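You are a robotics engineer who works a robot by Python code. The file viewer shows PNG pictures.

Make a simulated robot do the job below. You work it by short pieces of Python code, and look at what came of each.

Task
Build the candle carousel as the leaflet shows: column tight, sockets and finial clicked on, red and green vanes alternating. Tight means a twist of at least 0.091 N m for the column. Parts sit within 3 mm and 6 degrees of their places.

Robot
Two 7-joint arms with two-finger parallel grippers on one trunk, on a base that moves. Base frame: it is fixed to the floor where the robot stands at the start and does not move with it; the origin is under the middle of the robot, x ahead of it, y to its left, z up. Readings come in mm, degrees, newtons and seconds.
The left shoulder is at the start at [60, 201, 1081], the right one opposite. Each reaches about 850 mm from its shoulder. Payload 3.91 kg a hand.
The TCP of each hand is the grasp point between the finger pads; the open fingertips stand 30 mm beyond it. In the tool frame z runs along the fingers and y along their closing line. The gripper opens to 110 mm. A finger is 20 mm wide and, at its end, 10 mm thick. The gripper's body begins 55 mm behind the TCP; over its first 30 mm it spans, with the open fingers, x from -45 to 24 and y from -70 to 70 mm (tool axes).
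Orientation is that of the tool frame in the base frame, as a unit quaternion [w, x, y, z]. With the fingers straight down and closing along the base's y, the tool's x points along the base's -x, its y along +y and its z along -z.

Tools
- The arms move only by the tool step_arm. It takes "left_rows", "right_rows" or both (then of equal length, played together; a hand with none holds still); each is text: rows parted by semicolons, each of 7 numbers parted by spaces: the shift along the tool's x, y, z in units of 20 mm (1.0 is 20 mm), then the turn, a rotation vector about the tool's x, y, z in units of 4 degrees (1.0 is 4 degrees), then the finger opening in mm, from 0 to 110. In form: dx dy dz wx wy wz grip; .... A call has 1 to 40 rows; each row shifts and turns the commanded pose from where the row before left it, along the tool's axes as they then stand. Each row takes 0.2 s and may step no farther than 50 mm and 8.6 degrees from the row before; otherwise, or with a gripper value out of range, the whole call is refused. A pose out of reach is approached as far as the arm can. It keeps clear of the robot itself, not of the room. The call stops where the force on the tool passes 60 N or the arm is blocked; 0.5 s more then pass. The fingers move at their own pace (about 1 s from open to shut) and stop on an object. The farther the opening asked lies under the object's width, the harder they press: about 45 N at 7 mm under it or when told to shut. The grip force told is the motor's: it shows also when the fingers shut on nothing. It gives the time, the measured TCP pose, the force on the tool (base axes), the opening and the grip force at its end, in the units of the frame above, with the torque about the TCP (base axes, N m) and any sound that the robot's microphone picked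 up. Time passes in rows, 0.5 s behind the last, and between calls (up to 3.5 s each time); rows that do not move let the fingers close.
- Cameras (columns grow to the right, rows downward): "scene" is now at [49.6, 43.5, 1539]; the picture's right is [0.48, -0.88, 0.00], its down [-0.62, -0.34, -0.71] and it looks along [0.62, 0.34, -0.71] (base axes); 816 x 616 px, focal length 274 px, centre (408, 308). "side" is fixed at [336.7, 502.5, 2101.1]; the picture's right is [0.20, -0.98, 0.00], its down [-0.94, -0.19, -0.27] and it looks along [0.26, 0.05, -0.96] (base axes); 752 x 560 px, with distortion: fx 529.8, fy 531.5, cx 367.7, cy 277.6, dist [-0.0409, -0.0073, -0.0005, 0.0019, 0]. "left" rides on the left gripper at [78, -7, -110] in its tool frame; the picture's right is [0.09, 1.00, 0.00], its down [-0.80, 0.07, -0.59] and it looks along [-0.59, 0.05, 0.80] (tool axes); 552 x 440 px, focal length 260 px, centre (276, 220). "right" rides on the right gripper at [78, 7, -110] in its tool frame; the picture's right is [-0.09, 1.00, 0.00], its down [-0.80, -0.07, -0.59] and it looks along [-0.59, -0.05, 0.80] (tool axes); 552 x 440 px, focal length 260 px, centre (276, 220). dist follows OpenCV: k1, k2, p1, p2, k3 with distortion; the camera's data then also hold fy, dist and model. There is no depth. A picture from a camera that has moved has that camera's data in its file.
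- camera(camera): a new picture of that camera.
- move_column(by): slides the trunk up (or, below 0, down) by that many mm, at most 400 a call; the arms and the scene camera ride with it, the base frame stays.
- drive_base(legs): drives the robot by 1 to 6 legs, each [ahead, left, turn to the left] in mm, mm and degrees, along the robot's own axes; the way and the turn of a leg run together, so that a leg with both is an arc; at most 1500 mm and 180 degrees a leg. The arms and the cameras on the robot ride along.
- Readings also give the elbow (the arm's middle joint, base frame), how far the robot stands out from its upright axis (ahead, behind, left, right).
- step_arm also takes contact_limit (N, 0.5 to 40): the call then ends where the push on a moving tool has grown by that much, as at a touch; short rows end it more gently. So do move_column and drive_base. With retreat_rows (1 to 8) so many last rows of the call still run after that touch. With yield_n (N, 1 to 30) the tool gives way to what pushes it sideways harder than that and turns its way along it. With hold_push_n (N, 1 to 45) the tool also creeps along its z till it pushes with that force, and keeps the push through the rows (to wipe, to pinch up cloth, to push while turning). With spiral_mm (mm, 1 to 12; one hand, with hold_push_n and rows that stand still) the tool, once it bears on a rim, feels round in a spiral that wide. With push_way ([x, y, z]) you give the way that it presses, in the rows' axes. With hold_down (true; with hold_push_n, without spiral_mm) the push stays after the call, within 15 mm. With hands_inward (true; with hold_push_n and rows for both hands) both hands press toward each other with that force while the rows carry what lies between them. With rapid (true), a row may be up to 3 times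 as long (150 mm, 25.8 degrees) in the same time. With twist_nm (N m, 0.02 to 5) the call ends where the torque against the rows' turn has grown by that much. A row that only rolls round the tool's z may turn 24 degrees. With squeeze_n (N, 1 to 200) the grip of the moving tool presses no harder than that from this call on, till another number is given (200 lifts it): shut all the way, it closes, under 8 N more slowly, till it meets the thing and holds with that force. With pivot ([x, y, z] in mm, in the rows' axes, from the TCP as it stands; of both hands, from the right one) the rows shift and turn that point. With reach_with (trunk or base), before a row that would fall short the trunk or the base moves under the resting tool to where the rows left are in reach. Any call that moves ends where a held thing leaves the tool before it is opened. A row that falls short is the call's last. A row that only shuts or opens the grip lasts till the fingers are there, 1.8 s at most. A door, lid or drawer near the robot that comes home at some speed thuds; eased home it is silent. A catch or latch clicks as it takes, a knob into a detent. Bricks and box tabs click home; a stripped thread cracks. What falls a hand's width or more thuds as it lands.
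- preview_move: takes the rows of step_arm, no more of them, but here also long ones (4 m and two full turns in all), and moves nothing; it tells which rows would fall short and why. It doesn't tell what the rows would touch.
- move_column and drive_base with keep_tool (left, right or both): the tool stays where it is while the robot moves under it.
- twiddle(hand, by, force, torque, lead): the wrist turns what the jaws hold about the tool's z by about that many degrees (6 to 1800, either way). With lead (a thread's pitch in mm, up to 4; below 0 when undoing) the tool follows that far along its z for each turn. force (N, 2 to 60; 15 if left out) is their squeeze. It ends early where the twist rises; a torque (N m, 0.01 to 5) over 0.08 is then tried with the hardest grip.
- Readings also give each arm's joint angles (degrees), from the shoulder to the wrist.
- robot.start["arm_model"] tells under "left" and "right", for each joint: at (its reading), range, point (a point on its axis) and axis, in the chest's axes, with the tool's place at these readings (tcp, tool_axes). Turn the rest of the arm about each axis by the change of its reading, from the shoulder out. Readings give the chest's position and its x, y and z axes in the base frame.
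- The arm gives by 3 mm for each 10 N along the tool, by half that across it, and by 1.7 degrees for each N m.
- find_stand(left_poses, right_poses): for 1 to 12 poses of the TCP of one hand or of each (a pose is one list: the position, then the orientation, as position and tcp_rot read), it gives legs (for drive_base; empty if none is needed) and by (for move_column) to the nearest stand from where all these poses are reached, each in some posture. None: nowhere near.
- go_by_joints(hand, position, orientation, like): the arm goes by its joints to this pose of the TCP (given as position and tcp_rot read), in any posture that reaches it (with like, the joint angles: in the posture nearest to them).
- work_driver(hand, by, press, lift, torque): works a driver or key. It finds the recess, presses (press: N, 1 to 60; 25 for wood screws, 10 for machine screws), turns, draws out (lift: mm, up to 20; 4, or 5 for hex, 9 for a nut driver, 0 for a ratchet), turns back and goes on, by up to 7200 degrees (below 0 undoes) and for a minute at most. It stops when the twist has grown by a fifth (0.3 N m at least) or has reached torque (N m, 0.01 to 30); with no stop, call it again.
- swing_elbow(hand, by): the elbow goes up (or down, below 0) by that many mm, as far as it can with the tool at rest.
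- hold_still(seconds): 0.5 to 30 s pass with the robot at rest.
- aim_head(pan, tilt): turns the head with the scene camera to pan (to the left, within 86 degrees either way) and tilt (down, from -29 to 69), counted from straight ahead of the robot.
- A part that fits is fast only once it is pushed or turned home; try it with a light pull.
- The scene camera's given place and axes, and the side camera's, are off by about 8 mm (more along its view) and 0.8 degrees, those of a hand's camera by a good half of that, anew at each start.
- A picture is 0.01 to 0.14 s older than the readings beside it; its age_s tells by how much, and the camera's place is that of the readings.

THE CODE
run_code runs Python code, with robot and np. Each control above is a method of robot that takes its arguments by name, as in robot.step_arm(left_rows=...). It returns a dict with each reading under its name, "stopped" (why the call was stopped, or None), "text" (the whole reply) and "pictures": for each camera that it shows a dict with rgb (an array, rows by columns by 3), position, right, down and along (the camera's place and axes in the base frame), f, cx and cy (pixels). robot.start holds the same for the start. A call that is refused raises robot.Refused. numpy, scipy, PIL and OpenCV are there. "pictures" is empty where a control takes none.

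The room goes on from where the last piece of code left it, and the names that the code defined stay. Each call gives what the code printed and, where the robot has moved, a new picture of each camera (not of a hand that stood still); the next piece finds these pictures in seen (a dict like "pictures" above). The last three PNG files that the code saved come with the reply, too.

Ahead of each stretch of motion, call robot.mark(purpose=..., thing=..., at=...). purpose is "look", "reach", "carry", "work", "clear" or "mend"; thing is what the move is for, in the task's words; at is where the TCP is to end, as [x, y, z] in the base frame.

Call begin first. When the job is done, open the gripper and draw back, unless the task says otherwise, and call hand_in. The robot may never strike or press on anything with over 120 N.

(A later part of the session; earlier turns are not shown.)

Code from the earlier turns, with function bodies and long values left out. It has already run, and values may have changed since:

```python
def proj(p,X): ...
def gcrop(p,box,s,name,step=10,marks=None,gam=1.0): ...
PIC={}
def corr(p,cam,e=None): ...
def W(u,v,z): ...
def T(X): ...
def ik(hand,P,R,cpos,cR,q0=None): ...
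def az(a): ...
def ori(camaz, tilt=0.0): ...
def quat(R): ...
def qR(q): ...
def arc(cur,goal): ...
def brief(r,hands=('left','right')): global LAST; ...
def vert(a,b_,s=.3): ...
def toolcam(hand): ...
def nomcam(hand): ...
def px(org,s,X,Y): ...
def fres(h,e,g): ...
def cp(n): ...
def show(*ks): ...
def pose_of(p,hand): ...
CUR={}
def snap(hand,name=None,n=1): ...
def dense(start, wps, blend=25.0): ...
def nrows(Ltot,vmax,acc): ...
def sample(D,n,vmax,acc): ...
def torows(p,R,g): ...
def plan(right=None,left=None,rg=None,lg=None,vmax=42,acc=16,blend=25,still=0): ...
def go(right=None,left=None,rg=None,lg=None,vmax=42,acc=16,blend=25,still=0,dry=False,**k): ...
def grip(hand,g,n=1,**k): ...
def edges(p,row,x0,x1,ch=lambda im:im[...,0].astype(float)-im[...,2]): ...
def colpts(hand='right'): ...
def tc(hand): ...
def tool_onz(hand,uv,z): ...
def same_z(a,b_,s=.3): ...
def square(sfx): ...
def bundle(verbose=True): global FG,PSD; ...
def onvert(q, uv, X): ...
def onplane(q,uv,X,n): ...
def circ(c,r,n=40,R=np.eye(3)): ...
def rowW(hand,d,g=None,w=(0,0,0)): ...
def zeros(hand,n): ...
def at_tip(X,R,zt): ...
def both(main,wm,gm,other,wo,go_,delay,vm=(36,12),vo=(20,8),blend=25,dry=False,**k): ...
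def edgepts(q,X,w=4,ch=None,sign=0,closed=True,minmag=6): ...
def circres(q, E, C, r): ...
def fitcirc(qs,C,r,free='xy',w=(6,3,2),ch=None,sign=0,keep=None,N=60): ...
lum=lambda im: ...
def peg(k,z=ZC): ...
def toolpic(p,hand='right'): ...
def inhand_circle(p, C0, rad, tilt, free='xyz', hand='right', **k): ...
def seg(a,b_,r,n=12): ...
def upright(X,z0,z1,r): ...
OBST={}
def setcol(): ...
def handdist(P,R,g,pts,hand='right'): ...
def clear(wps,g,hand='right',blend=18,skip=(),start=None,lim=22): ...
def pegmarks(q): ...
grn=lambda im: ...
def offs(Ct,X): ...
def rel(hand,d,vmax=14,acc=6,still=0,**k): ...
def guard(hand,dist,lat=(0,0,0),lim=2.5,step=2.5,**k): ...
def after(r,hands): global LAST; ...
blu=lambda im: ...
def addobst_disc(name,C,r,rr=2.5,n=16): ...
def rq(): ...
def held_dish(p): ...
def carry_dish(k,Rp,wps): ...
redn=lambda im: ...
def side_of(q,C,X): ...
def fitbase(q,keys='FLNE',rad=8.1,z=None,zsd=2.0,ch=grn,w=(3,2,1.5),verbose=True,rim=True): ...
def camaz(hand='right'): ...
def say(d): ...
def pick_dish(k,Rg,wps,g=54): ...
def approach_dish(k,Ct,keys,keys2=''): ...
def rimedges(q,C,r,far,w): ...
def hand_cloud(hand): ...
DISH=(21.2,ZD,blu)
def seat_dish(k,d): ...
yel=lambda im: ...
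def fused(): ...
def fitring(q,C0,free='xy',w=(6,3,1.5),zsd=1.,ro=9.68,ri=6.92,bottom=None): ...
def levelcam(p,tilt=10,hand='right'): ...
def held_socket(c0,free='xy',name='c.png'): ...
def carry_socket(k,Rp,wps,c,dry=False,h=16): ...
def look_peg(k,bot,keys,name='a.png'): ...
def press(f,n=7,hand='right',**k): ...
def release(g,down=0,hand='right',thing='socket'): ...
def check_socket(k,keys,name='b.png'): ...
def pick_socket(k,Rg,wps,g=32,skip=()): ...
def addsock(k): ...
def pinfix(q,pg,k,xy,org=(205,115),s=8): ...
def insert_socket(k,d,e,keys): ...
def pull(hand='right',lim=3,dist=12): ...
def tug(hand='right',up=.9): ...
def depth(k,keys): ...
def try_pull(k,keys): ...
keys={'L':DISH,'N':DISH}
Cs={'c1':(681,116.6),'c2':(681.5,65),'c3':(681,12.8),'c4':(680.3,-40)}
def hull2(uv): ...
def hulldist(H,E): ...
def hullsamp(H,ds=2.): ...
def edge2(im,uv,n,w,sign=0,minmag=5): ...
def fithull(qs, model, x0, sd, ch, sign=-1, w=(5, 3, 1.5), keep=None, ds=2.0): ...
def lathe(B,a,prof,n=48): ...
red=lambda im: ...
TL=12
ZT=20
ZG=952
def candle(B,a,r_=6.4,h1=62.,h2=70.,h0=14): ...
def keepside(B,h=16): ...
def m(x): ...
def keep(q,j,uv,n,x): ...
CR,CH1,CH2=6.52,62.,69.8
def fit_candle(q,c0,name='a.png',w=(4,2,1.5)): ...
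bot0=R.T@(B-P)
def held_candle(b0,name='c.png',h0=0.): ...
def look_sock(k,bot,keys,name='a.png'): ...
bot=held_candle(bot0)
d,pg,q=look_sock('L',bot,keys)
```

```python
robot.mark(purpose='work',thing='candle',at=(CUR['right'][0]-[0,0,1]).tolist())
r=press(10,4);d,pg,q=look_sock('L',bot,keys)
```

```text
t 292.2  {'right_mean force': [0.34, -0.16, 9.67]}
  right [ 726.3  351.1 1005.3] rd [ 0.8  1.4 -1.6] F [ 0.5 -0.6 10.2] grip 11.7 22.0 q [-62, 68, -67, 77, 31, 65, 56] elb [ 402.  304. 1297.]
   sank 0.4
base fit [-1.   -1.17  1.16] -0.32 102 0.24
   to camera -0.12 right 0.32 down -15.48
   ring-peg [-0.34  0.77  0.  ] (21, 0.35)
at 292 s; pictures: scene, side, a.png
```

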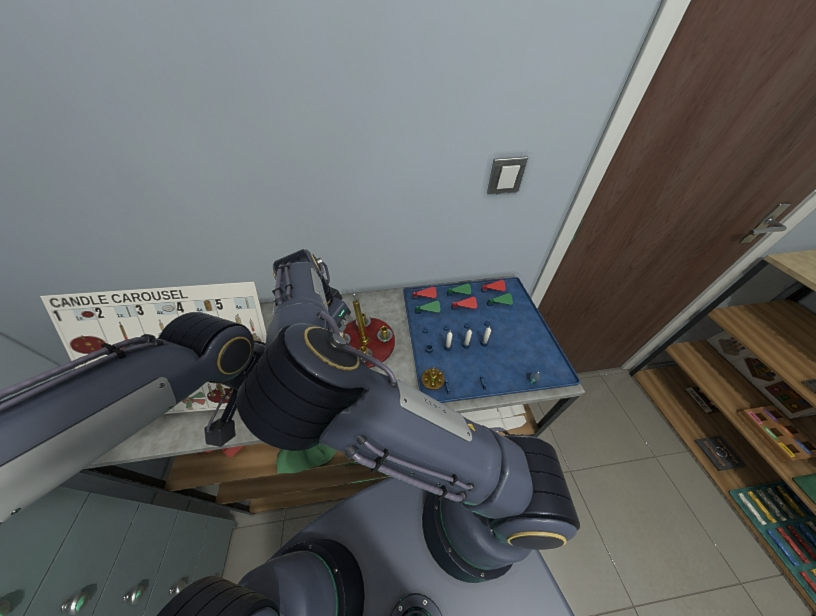

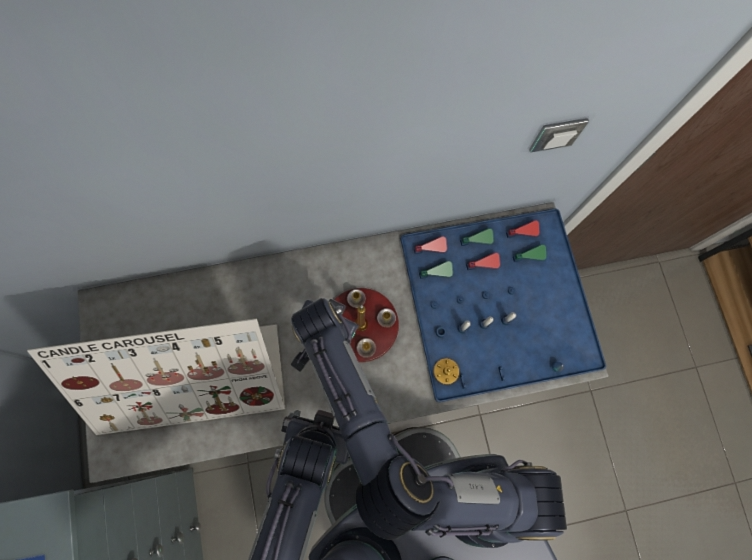

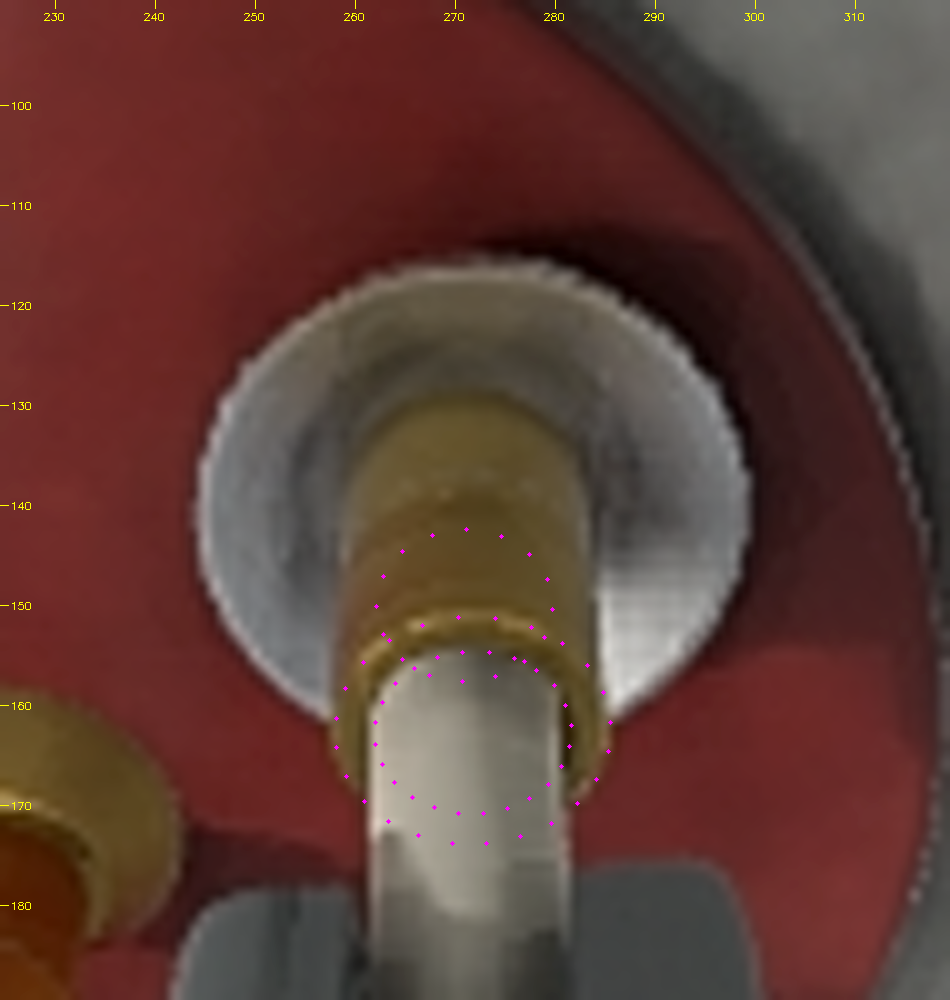

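```python
def addcandle(k): OBST['cand'+k]=np.vstack([upright(peg(k),940,992,6.6),upright(peg(k),995,1008,2.5)])
release(30,-2.2,thing='candle');addcandle('L')
P,R=CUR['right'];Rc=ori(225,TL)
pre=at_tip(W(*Cs['c2'],ZG+36),Rc,ZT)
wps=[(P+[0,0,42]+3*az(120),R),(W(690,340,1052),ori(152,TL)),(W(655,262,1050),ori(178,TL)),(pre+[0,0,25]+20*az(100),Rc),(pre,Rc)]
print(T(pre));mn=clear(wps,30,blend=25,lim=30);go(right=wps,dry=True)
```

```text
t 292.9  
  right [ 727.9  352.4 1003.4] rd [ 0.2  2.  -2.2] F [-0.2 -0.   0.4] grip 29.8 0.0 q [-62, 68, -66, 77, 31, 66, 56] elb [ 403.  301. 1295.]
[ 678.97   62.4  1007.56]
clear {'column': (16.2, 'motor', 0.0), 'c2': (10.3, 'finger+1', 1.0), 'c3': (26.4, 'finger-1', 1.0), 'lefthand': (24.2, 'cam', 0.28), 'sockL': (25.4, 'finger+1', 0.0), 'candL': (8.1, 'finger-1', 0.04)}
15 rows; every row is in reach
at 293 s; pictures: scene, right, side
```

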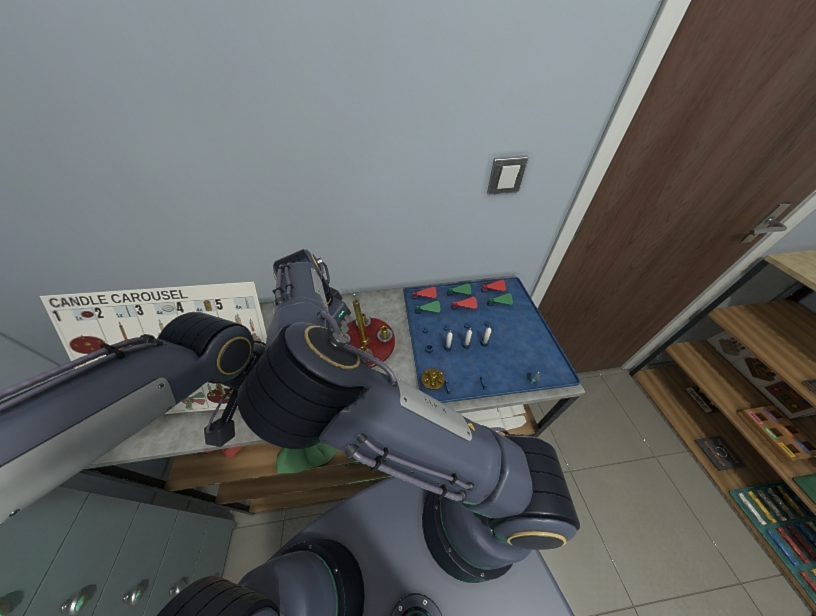

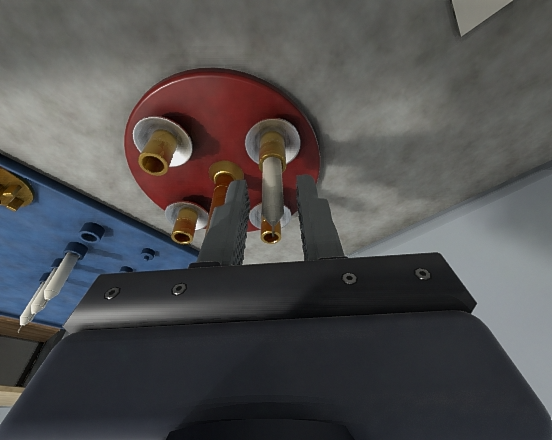

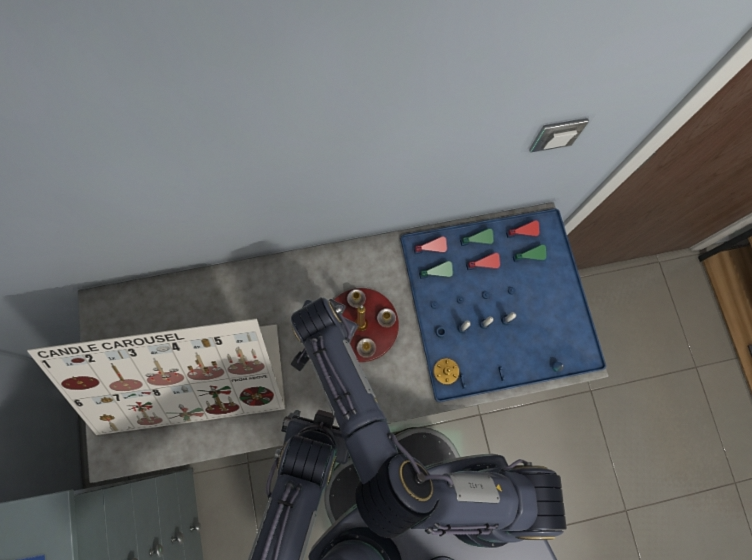

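```python
robot.mark(purpose='reach',thing='candle',at=pre.tolist())
r=go(right=wps,still=2)
PIC['rc2']=('right',snap('right',n=2))
B=fit_candle(rq(),Cs['c2'],w=(6,3,1.5))
```

```text
t 296.4  {'right_mean force': [-0.24, -0.14, 0.08]}
  right [ 678.    61.7 1006. ] rd [-0.7 -0.5 -0.5] F [ 0.2 -0.1  0.1] grip 29.8 0.0 q [-38, 17, -56, 115, 6, 41, -51] elb [ 408.   24. 1406.]
   err [-1.  -0.7 -1.6] [ 0.23 -0.16 -0.18]
candle [681.39  64.55  -0.55  -0.03   0.01] (73, 72, 0.1) in tool [ 7.28 -0.38 54.25]
at 296 s; pictures: scene, right, side, a.png
```

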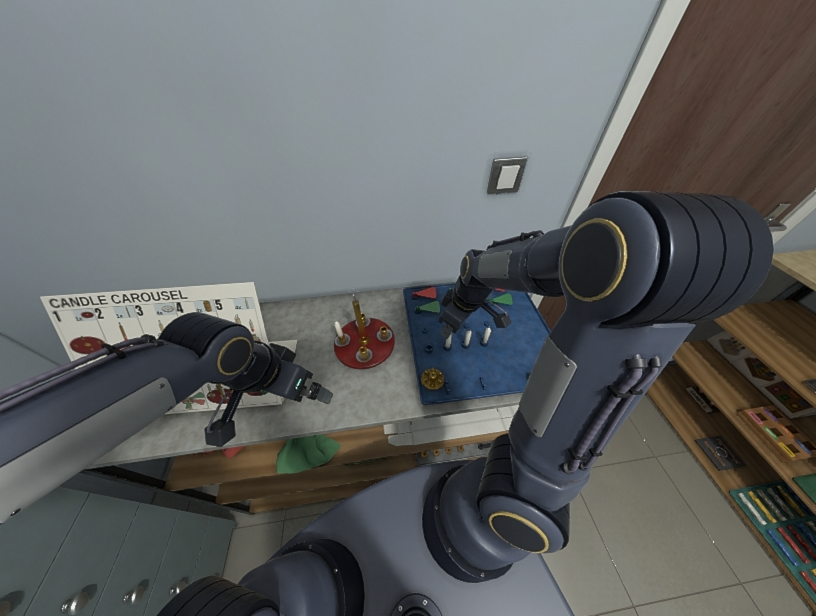

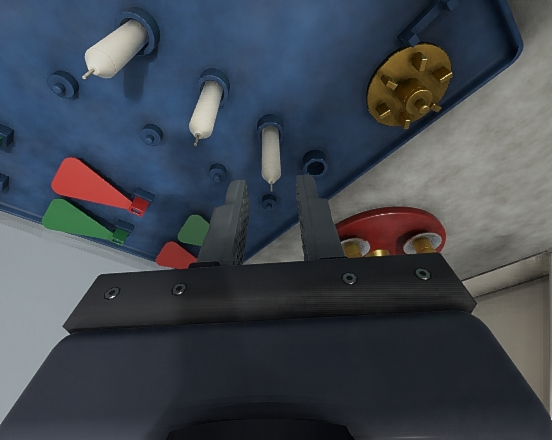

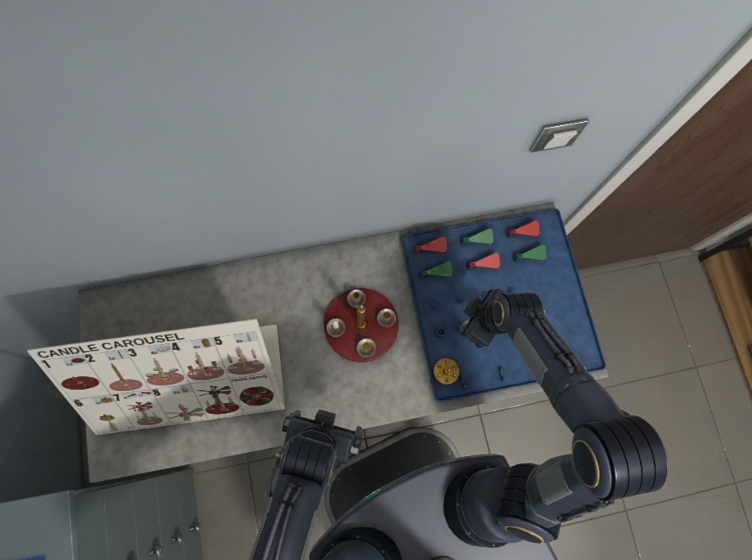

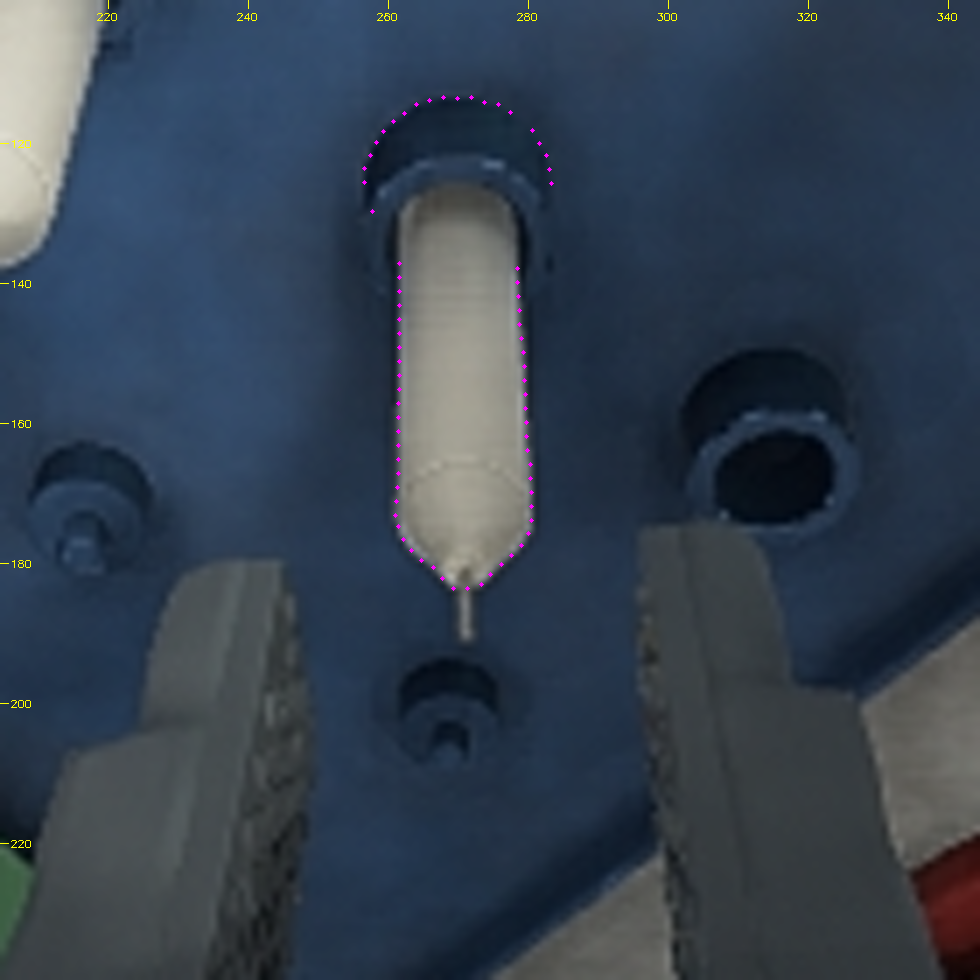

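```python
def take_candle(k,B,Rc):
    tg=at_tip(B+[0,0,ZG-900],Rc,ZT)
    robot.mark(purpose='reach',thing='candle',at=tg.tolist())
    r=go(right=[(tg,Rc)],vmax=16,acc=7,still=1)
    PIC['g'+k]=('right',snap('right',n=3))
    B=fit_candle(rq(),Cs[k],name='b.png');P,R=CUR['right'];b0=R.T@(B-P);print(b0)
    if abs(b0[1])>1.6 or abs(b0[0]-10.7)>3: return None
    r=grip('right',0);OBST.pop(k);return b0
bot0=take_candle('c2',B,Rc)
if bot0 is not None:
    P,R=CUR['right'];Rp=ori(322,TL)
    hov=peg('F',946.8+18)-Rp@bot0
    wps=[(P+[0,0,42],R),(W(725,115,1050),ori(255,TL)),(W(800,215,1055),ori(305,TL)),(hov+[0,0,10]+6*az(300),Rp),(hov,Rp)]
    print(T(hov));mn=clear(wps,13,blend=25,lim=30);go(right=wps,dry=True)
    if mn>12:
        robot.mark(purpose='carry',thing='candle',at=hov.tolist())
        r=go(right=wps,still=2,vmax=36,acc=12)
        bot=held_candle(bot0);keys={'F':DISH,'E':DISH}
        d,pg,q=look_sock('F',bot,keys)
```

```text
t 297.5  
  right [678.2  61.5 970.5] rd [ 0.5  0.3 -0.1] F [-0.4 -0.2 -0.3] grip 29.8 0.0 q [-32, 22, -53, 117, 12, 36, -58] elb [ 437.   39. 1402.]
   err [-0.2 -0.1 -0.5] [-0.27  0.08 -0.18]
candle [680.77  65.77  -2.03   0.05   0.04] (94, 91, 0.16) in tool [-0.55  1.28 21.09]
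[10.04  1.41 72.  ]
t 298.9  {'right_mean force': [0.2, 0.34, 0.0]}
  right [678.2  60.  971.9] rd [ 0.  2. -1.] F [-0.5 -1.1  0.3] grip 11.8 24.9 q [-32, 22, -53, 117, 12, 35, -58] elb [ 433.   39. 1398.]
[ 795.51  290.23 1037.32]
clear {'column': (19.8, 'motor', 1.0), 'c3': (18.0, 'finger-1', 0.0)}
16 rows; every row is in reach
t 303.2  {'right_mean force': [0.03, 0.32, -0.38]}
  right [ 797.9  290.1 1037. ] rd [-0.3  0.9 -2.2] F [ 0.6 -0.6 -0.8] grip 11.8 24.9 q [-23, 52, -23, 56, 9, 82, -120] elb [ 550.  142. 1310.]
   err [ 2.4 -0.1 -0.4] [ 0.31  0.21 -0.3 ]
held [-0.02  0.    0.1   0.91  0.51] (95, 87, 0.18) bottom in tool [ 8.98  0.12 72.12]
base fit [-0.34  0.51  0.59] -0.04 93 0.24
   to camera -1.05 right 2.68 down 17.19
   ring-peg [ 0.38  0.22 -0.  ] (67, 0.27)
at 303 s; pictures: scene, right, side, b.png, c.png, a.png
```

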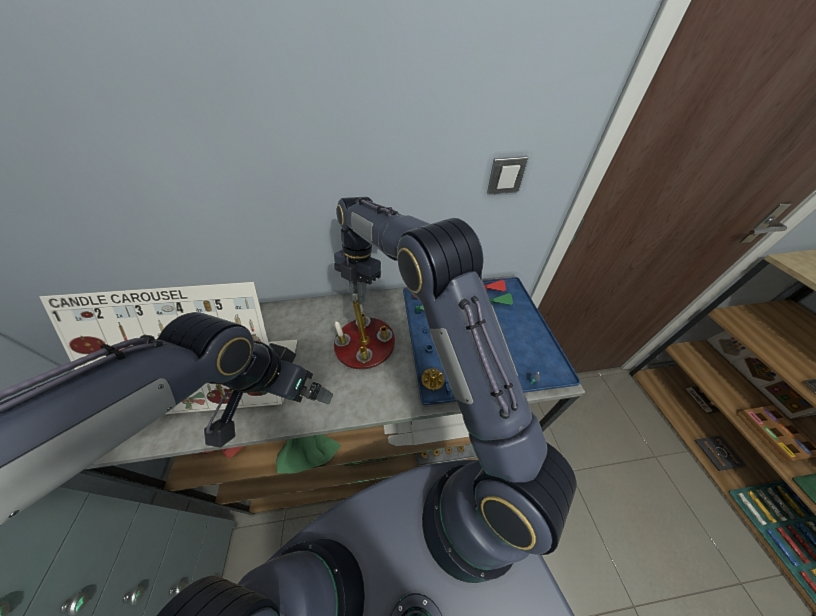

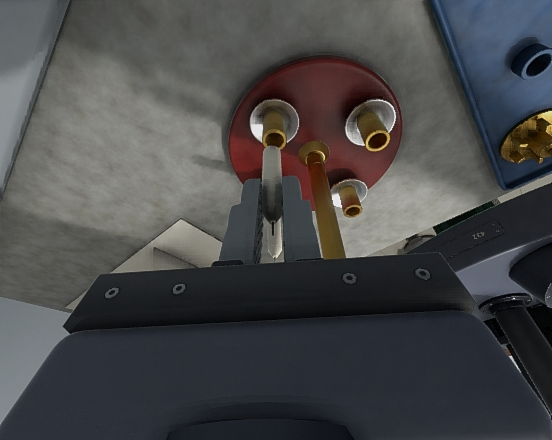

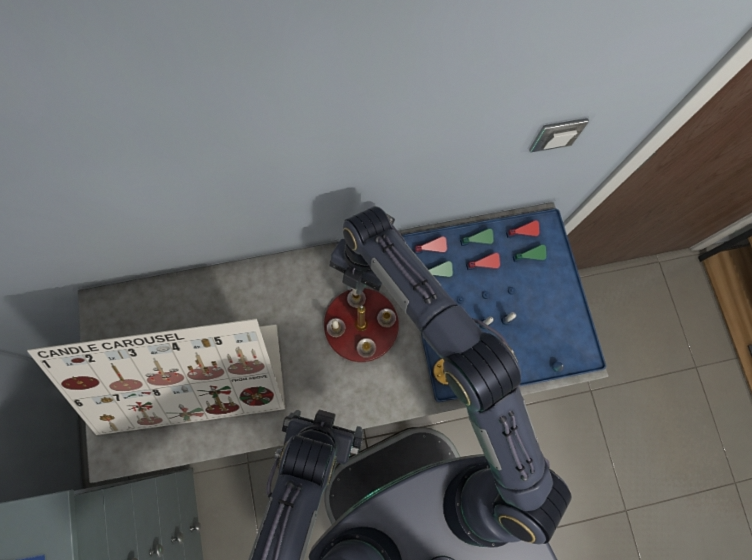

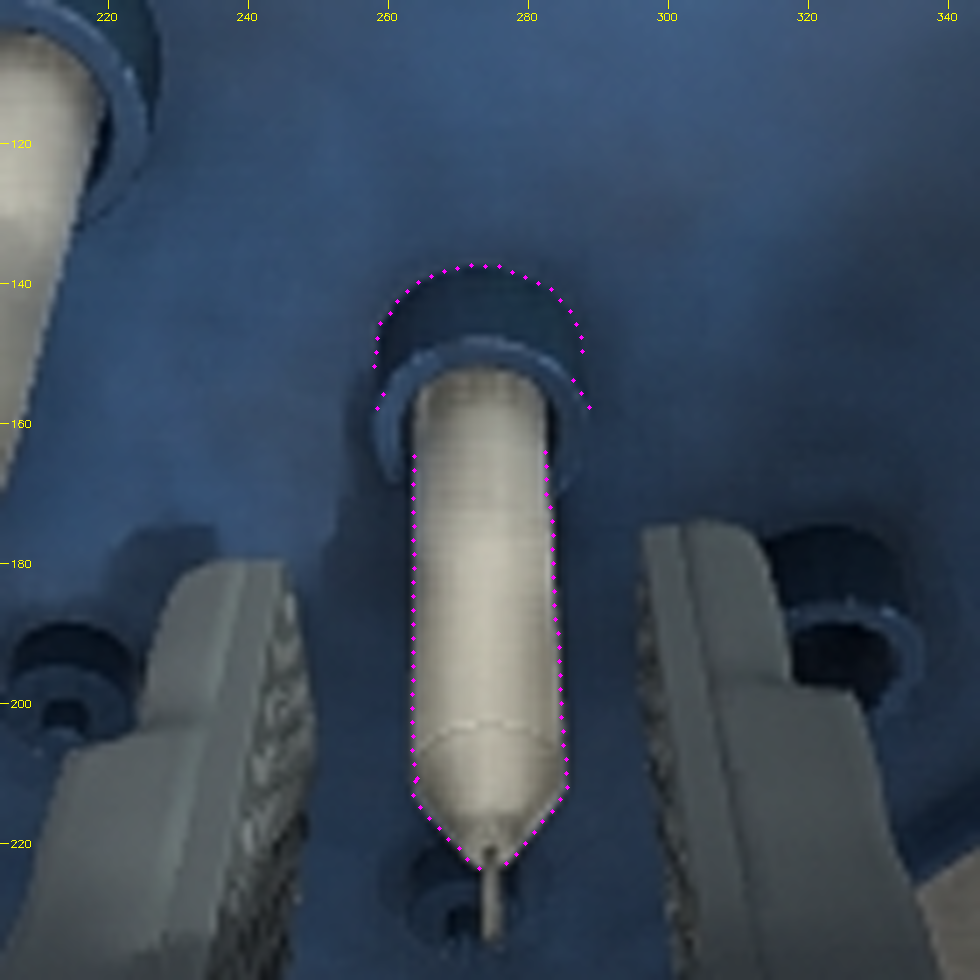

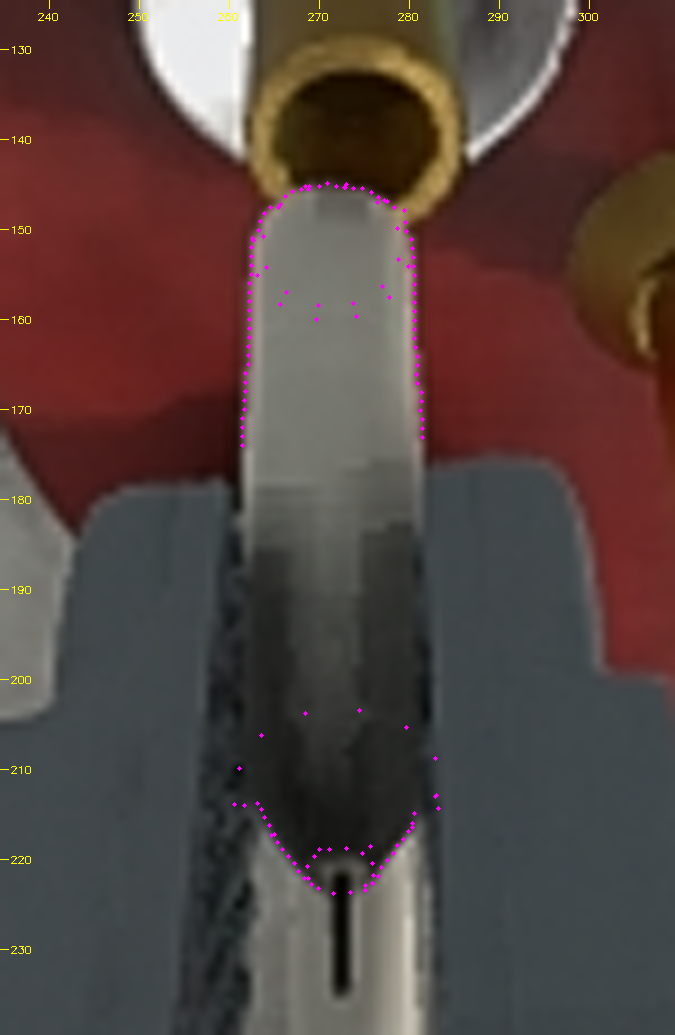

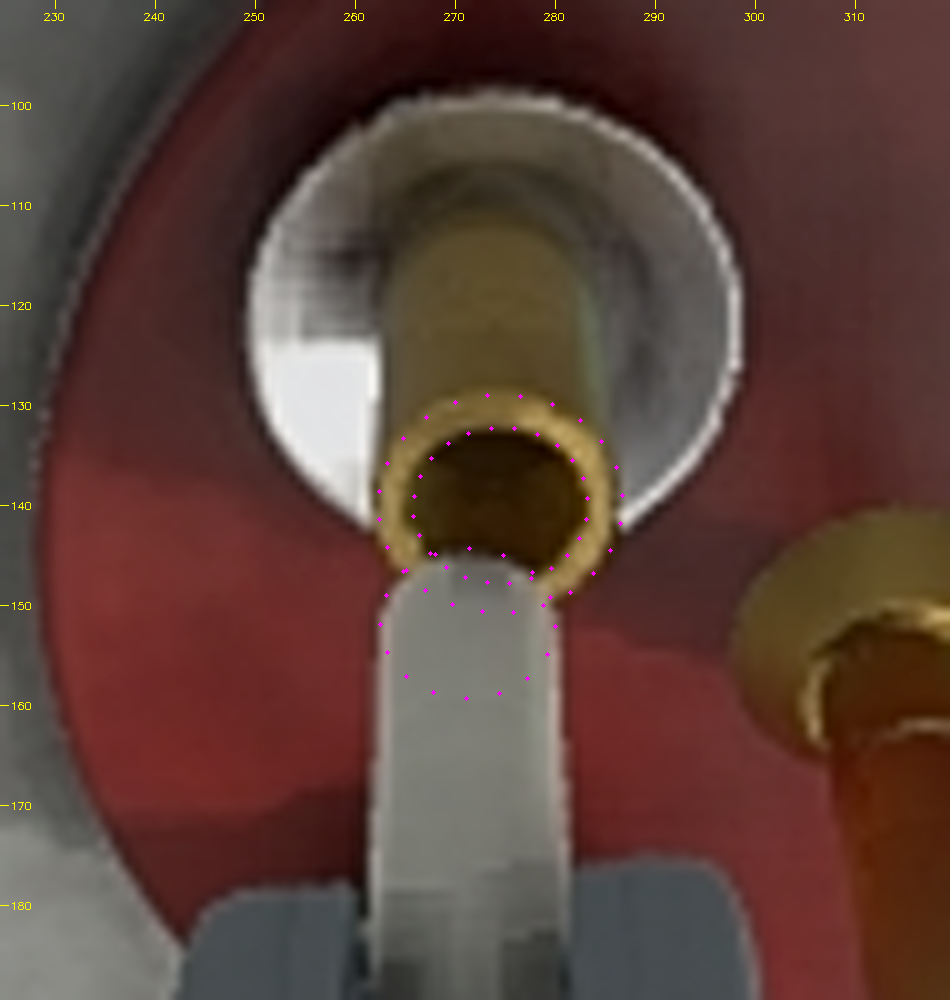

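```python
def put_candle(k,d,e=np.zeros(3),first=True):
    if first:
        robot.mark(purpose='carry',thing='candle',at=(CUR['right'][0]+d-[0,0,15]).tolist())
        r=rel('right',d+e+[0,0,4],still=2,vmax=10,acc=5)
        d,pg,q=look_sock(k,bot,keys,'a.png')
    d=d+e;say(d)
    if first and np.hypot(*d[:2])>1.6: return None
    r=guard('right',-d[2]+23,lat=[d[0]*.6,d[1]*.6,0],lim=6,step=2.5)
    d,pg,q=look_sock(k,bot,keys,'b.png');return d
d=put_candle('F',d,W(.3,.2,0))
```

```text
t 304.3  {'right_mean force': [0.02, 0.83, -0.06]}
  right [ 795.   290.  1023.4] rd [ 0.3  0.7 -1.8] F [ 0.5  0.4 -0.1] grip 11.8 24.3 q [-22, 53, -23, 58, 9, 80, -121] elb [ 551.  144. 1312.]
   err [-0.8  1.2 -0.3] [ 0.08  0.07 -0.12]
base fit [-1.63  1.13  0.12] -0.11 93 0.25
   to camera -0.00 right 1.17 down 4.16
   ring-peg [0.6  0.13 0.  ] (48, 0.38)
   to camera 0.11 right 0.83 down 4.16
t 307.0 STOP stopped in row 11 (right hand): the force on the tool changed by as much as was asked; the commanded pose now  
  right [ 793.5  288.8 1004.3] rd [ 1.   0.6 -1.5] F [ 0.5  1.2 -0.3] grip 11.8 24.3 q [-22, 53, -22, 61, 9, 77, -121] elb [ 556.  142. 1306.]
   sank 19.1 of 27.1621995683397
base fit [-2.12  1.04  0.75] -0.16 93 0.25
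   to camera 0.05 right -0.22 down -15.58
   ring-peg [ 1.28 -0.09  0.  ] (32, 0.3)
at 307 s; pictures: scene, right, side, a.png, b.png
```

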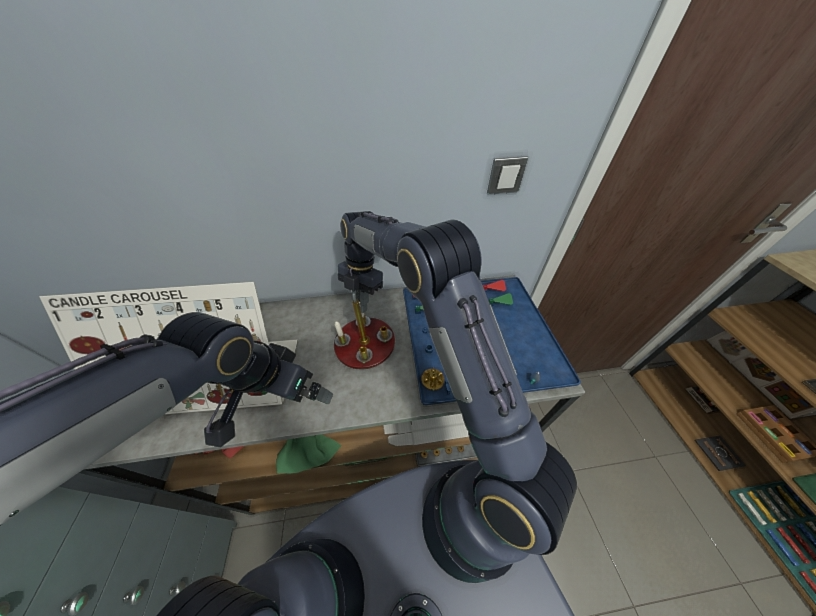

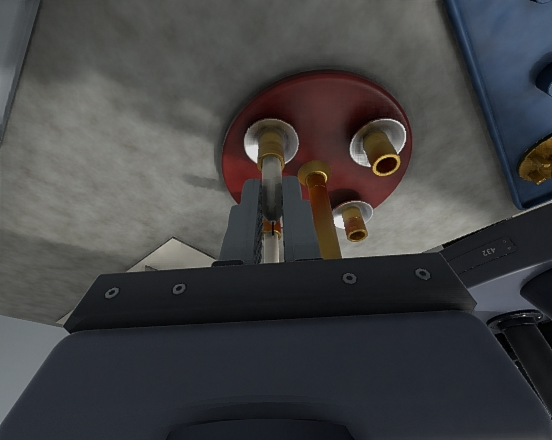

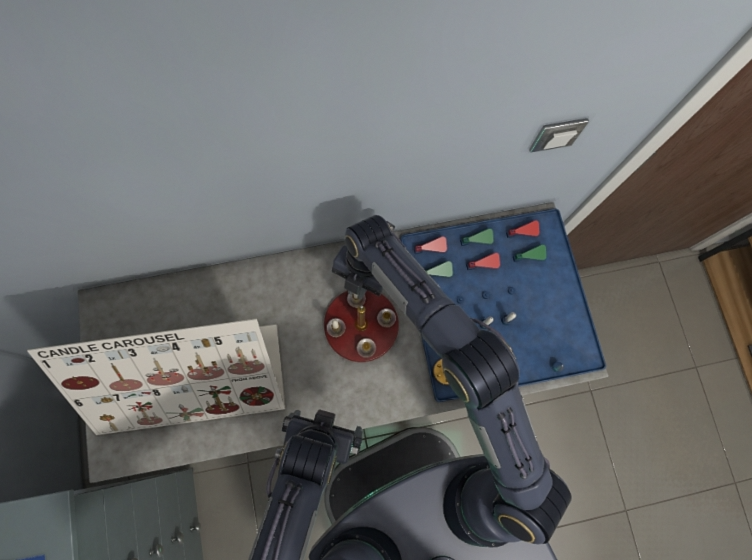

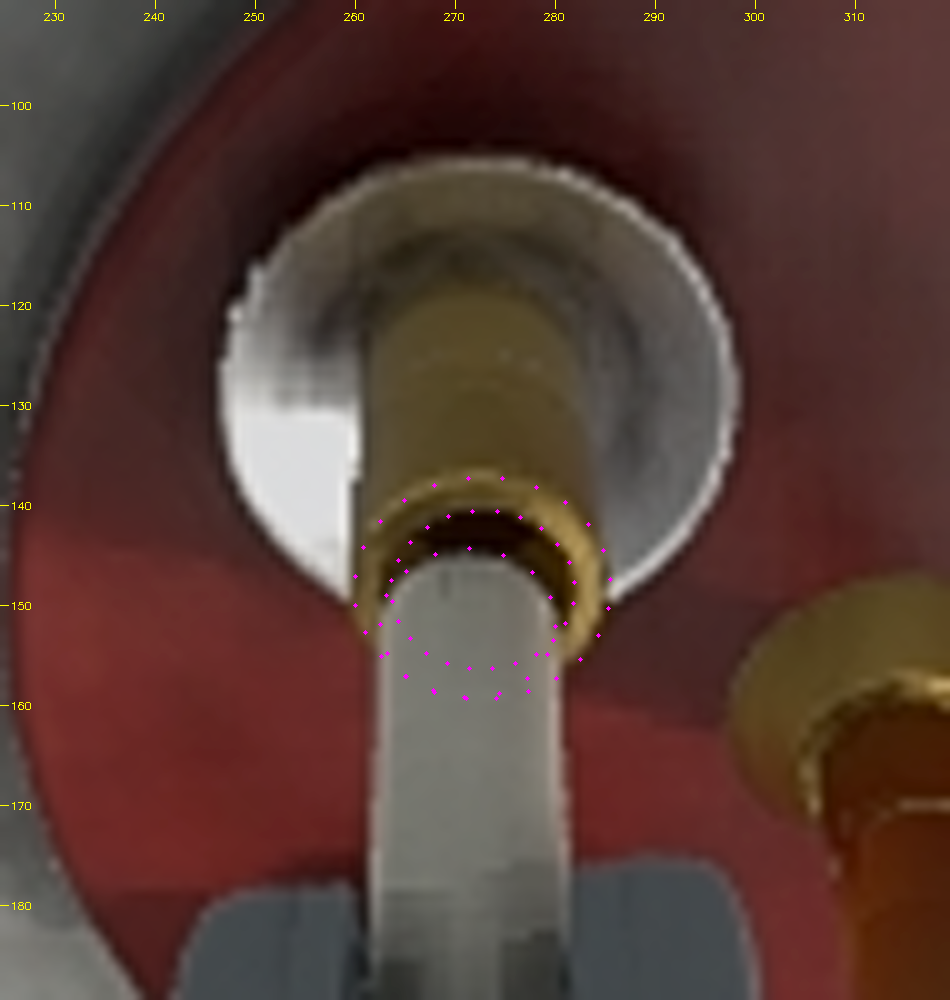

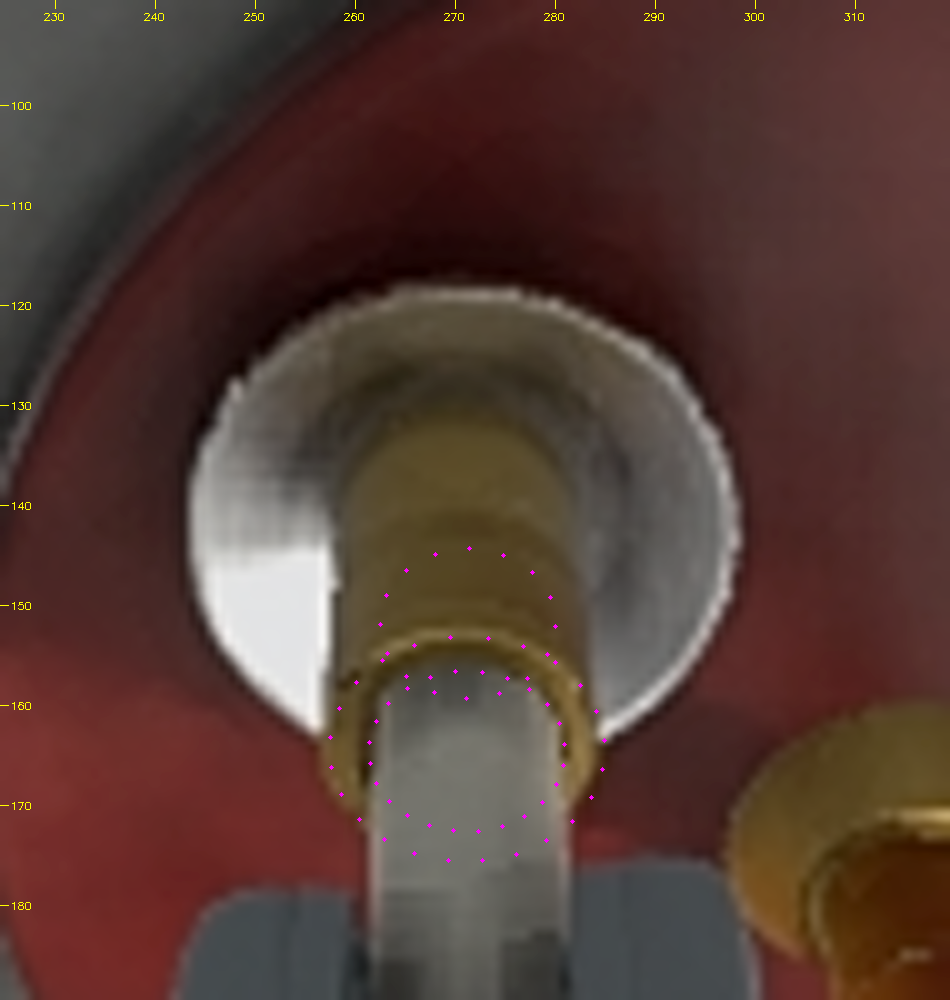

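```python
release(30,thing='candle');addcandle('F')
P,R=CUR['right'];Rc=ori(245,TL)
pre=at_tip(W(*Cs['c3'],ZG+36),Rc,ZT)
wps=[(P+[0,0,44]+3*az(340),R),(W(795,215,1052),ori(302,TL)),(pre+[0,0,25]+20*az(55),Rc),(pre,Rc)]
print(T(pre));mn=clear(wps,30,blend=25,lim=30);go(right=wps,dry=True)
if mn>6:
    robot.mark(purpose='reach',thing='candle',at=pre.tolist())
    r=go(right=wps,still=2)
    PIC['rc3']=('right',snap('right',n=2))
    B=fit_candle(rq(),Cs['c3'],w=(6,3,1.5))
```

```text
t 307.8  {'right_mean force': [0.0, -0.05, 0.65]}
  right [ 794.5  289.  1003.1] rd [-0.2  0.4 -1.4] F [ 0.   0.  -0.2] grip 29.7 0.0 q [-22, 54, -22, 60, 9, 77, -121] elb [ 556.  146. 1306.]
[ 679.97    9.63 1007.56]
clear {'column': (13.0, 'motor', 0.0), 'c3': (10.0, 'finger+1', 1.0), 'sockF': (25.7, 'finger-1', 0.0), 'candF': (8.2, 'finger+1', 0.04)}
14 rows; every row is in reach
t 311.1  {'right_mean force': [0.39, -0.14, -0.14]}
  right [ 680.2    9.1 1009.3] rd [ 0.1  1.3 -1.9] F [-0.3  0.2  0.7] grip 29.7 0.0 q [-23, 15, -50, 110, 6, 49, -80] elb [ 418.   -5. 1399.]
   err [ 0.2 -0.6  1.7] [-0.11 -0.07  0.1 ]
candle [680.09  12.84  -0.54  -0.02  -0.01] (76, 75, 0.1) in tool [ 8.63  1.77 57.3 ]
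at 311 s; pictures: scene, right, side, a.png
```

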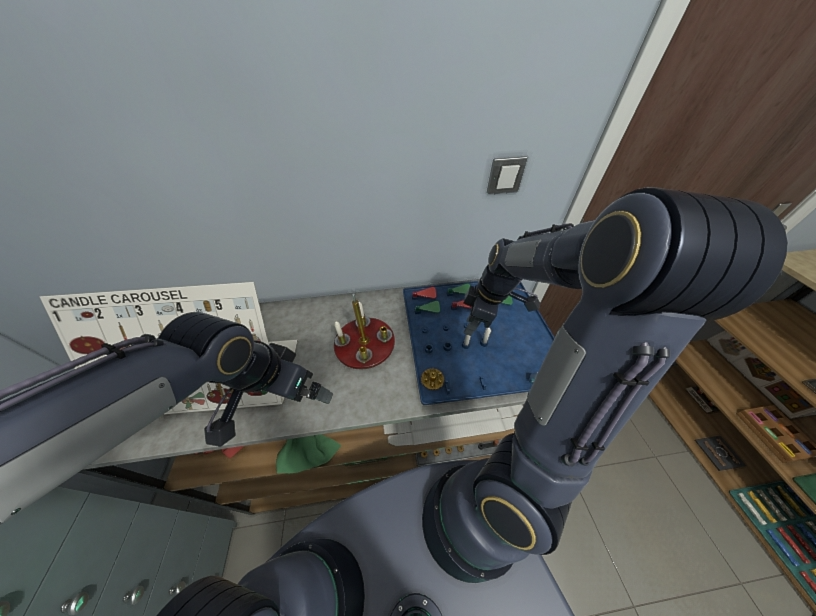

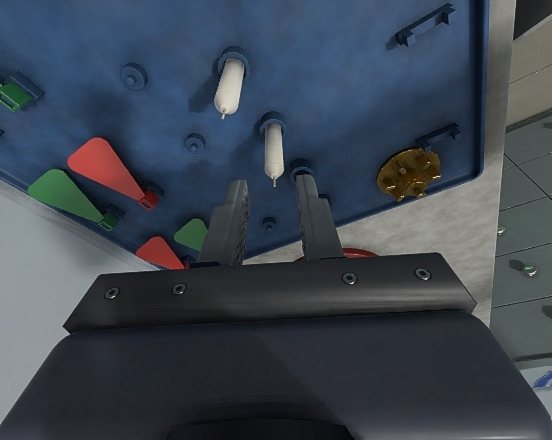

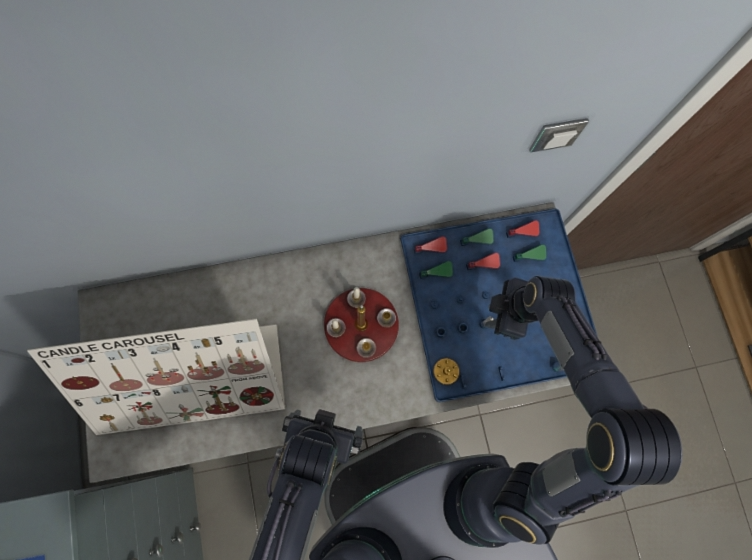

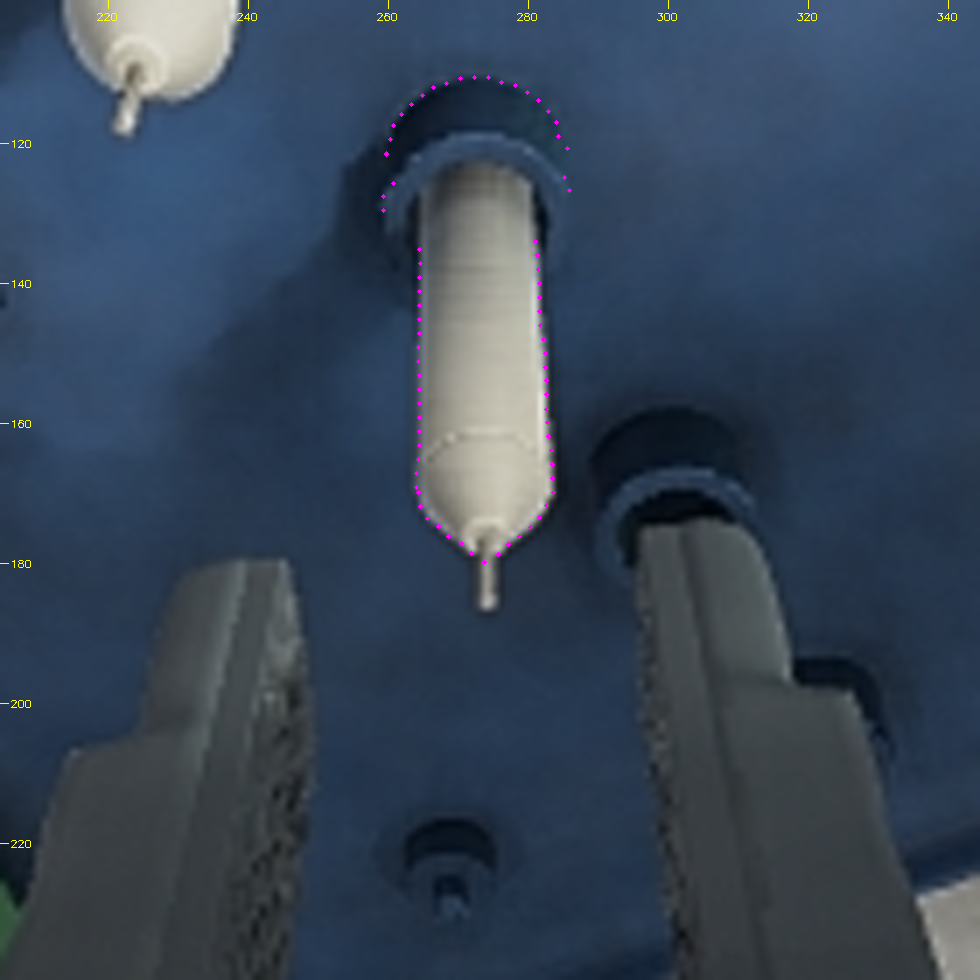

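```python
bot0=take_candle('c3',B,Rc)
if bot0 is not None:
    bot0[1]=0
    P,R=CUR['right'];Rp=ori(262,TL)
    hov=peg('E',946.8+18)-Rp@bot0
    wps=[(P+[0,0,42],R),(W(705,110,1048),ori(253,TL)),(hov+[0,0,12]+12*az(260),Rp),(hov,Rp)]
    print(T(hov));mn=clear(wps,13,blend=25,lim=30);go(right=wps,dry=True)
    if mn>12:
        robot.mark(purpose='carry',thing='candle',at=hov.tolist())
        r=go(right=wps,still=2,vmax=36,acc=12)
        bot=held_candle(bot0);keys={'N':DISH,'E':DISH}
        d,pg,q=look_sock('E',bot,keys)
```

```text
t 312.3  
  right [677.9   8.2 971.1] rd [ 0.7  1.7 -1.2] F [-1.1  0.5  0.7] grip 29.7 0.1 q [-17, 19, -47, 113, 12, 42, -86] elb [ 442.    4. 1395.]
   err [-0.4 -0.9  0.1] [-0.1  -0.06  0.22]
candle [679.66  11.65  -0.83   0.01   0.01] (89, 89, 0.1) in tool [ 0.34 -0.08 20.31]
[11.09  0.01 71.19]
t 313.6  {'right_mean force': [-0.04, -0.06, 0.51]}
  right [678.5   8.6 971.9] rd [ 0.   0.2 -1.2] F [-0.5 -0.8  2.1] grip 11.6 22.0 q [-16, 19, -47, 112, 12, 43, -86] elb [ 444.    5. 1394.]
[ 732.82  229.41 1036.74]
clear {'column': (23.7, 'motor', 1.0), 'c4': (26.3, 'finger-1', 0.0)}
9 rows; every row is in reach
t 316.1  {'right_mean force': [0.18, 0.04, -0.13]}
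  right [ 733.1  230.7 1034.2] rd [-0.4  2.  -1.4] F [-0.2 -0.3  0.4] grip 11.6 22.1 q [-36, 34, -37, 92, 12, 56, -70] elb [ 462.  102. 1385.]
   err [ 0.3  1.3 -2.5] [ 0.12 -0.23 -0.18]
held [ 0.35  0.17 -0.05  1.29  0.42] (92, 89, 0.13) bottom in tool [10.16 -0.12 71.44]
base fit [ 0.58  0.37 -0.53] -0.36 102 0.18
   to camera 2.13 right 0.37 down 15.97
   ring-peg [0.18 0.24 0.  ] (64, 0.21)
at 316 s; pictures: scene, right, side, b.png, c.png, a.png
```

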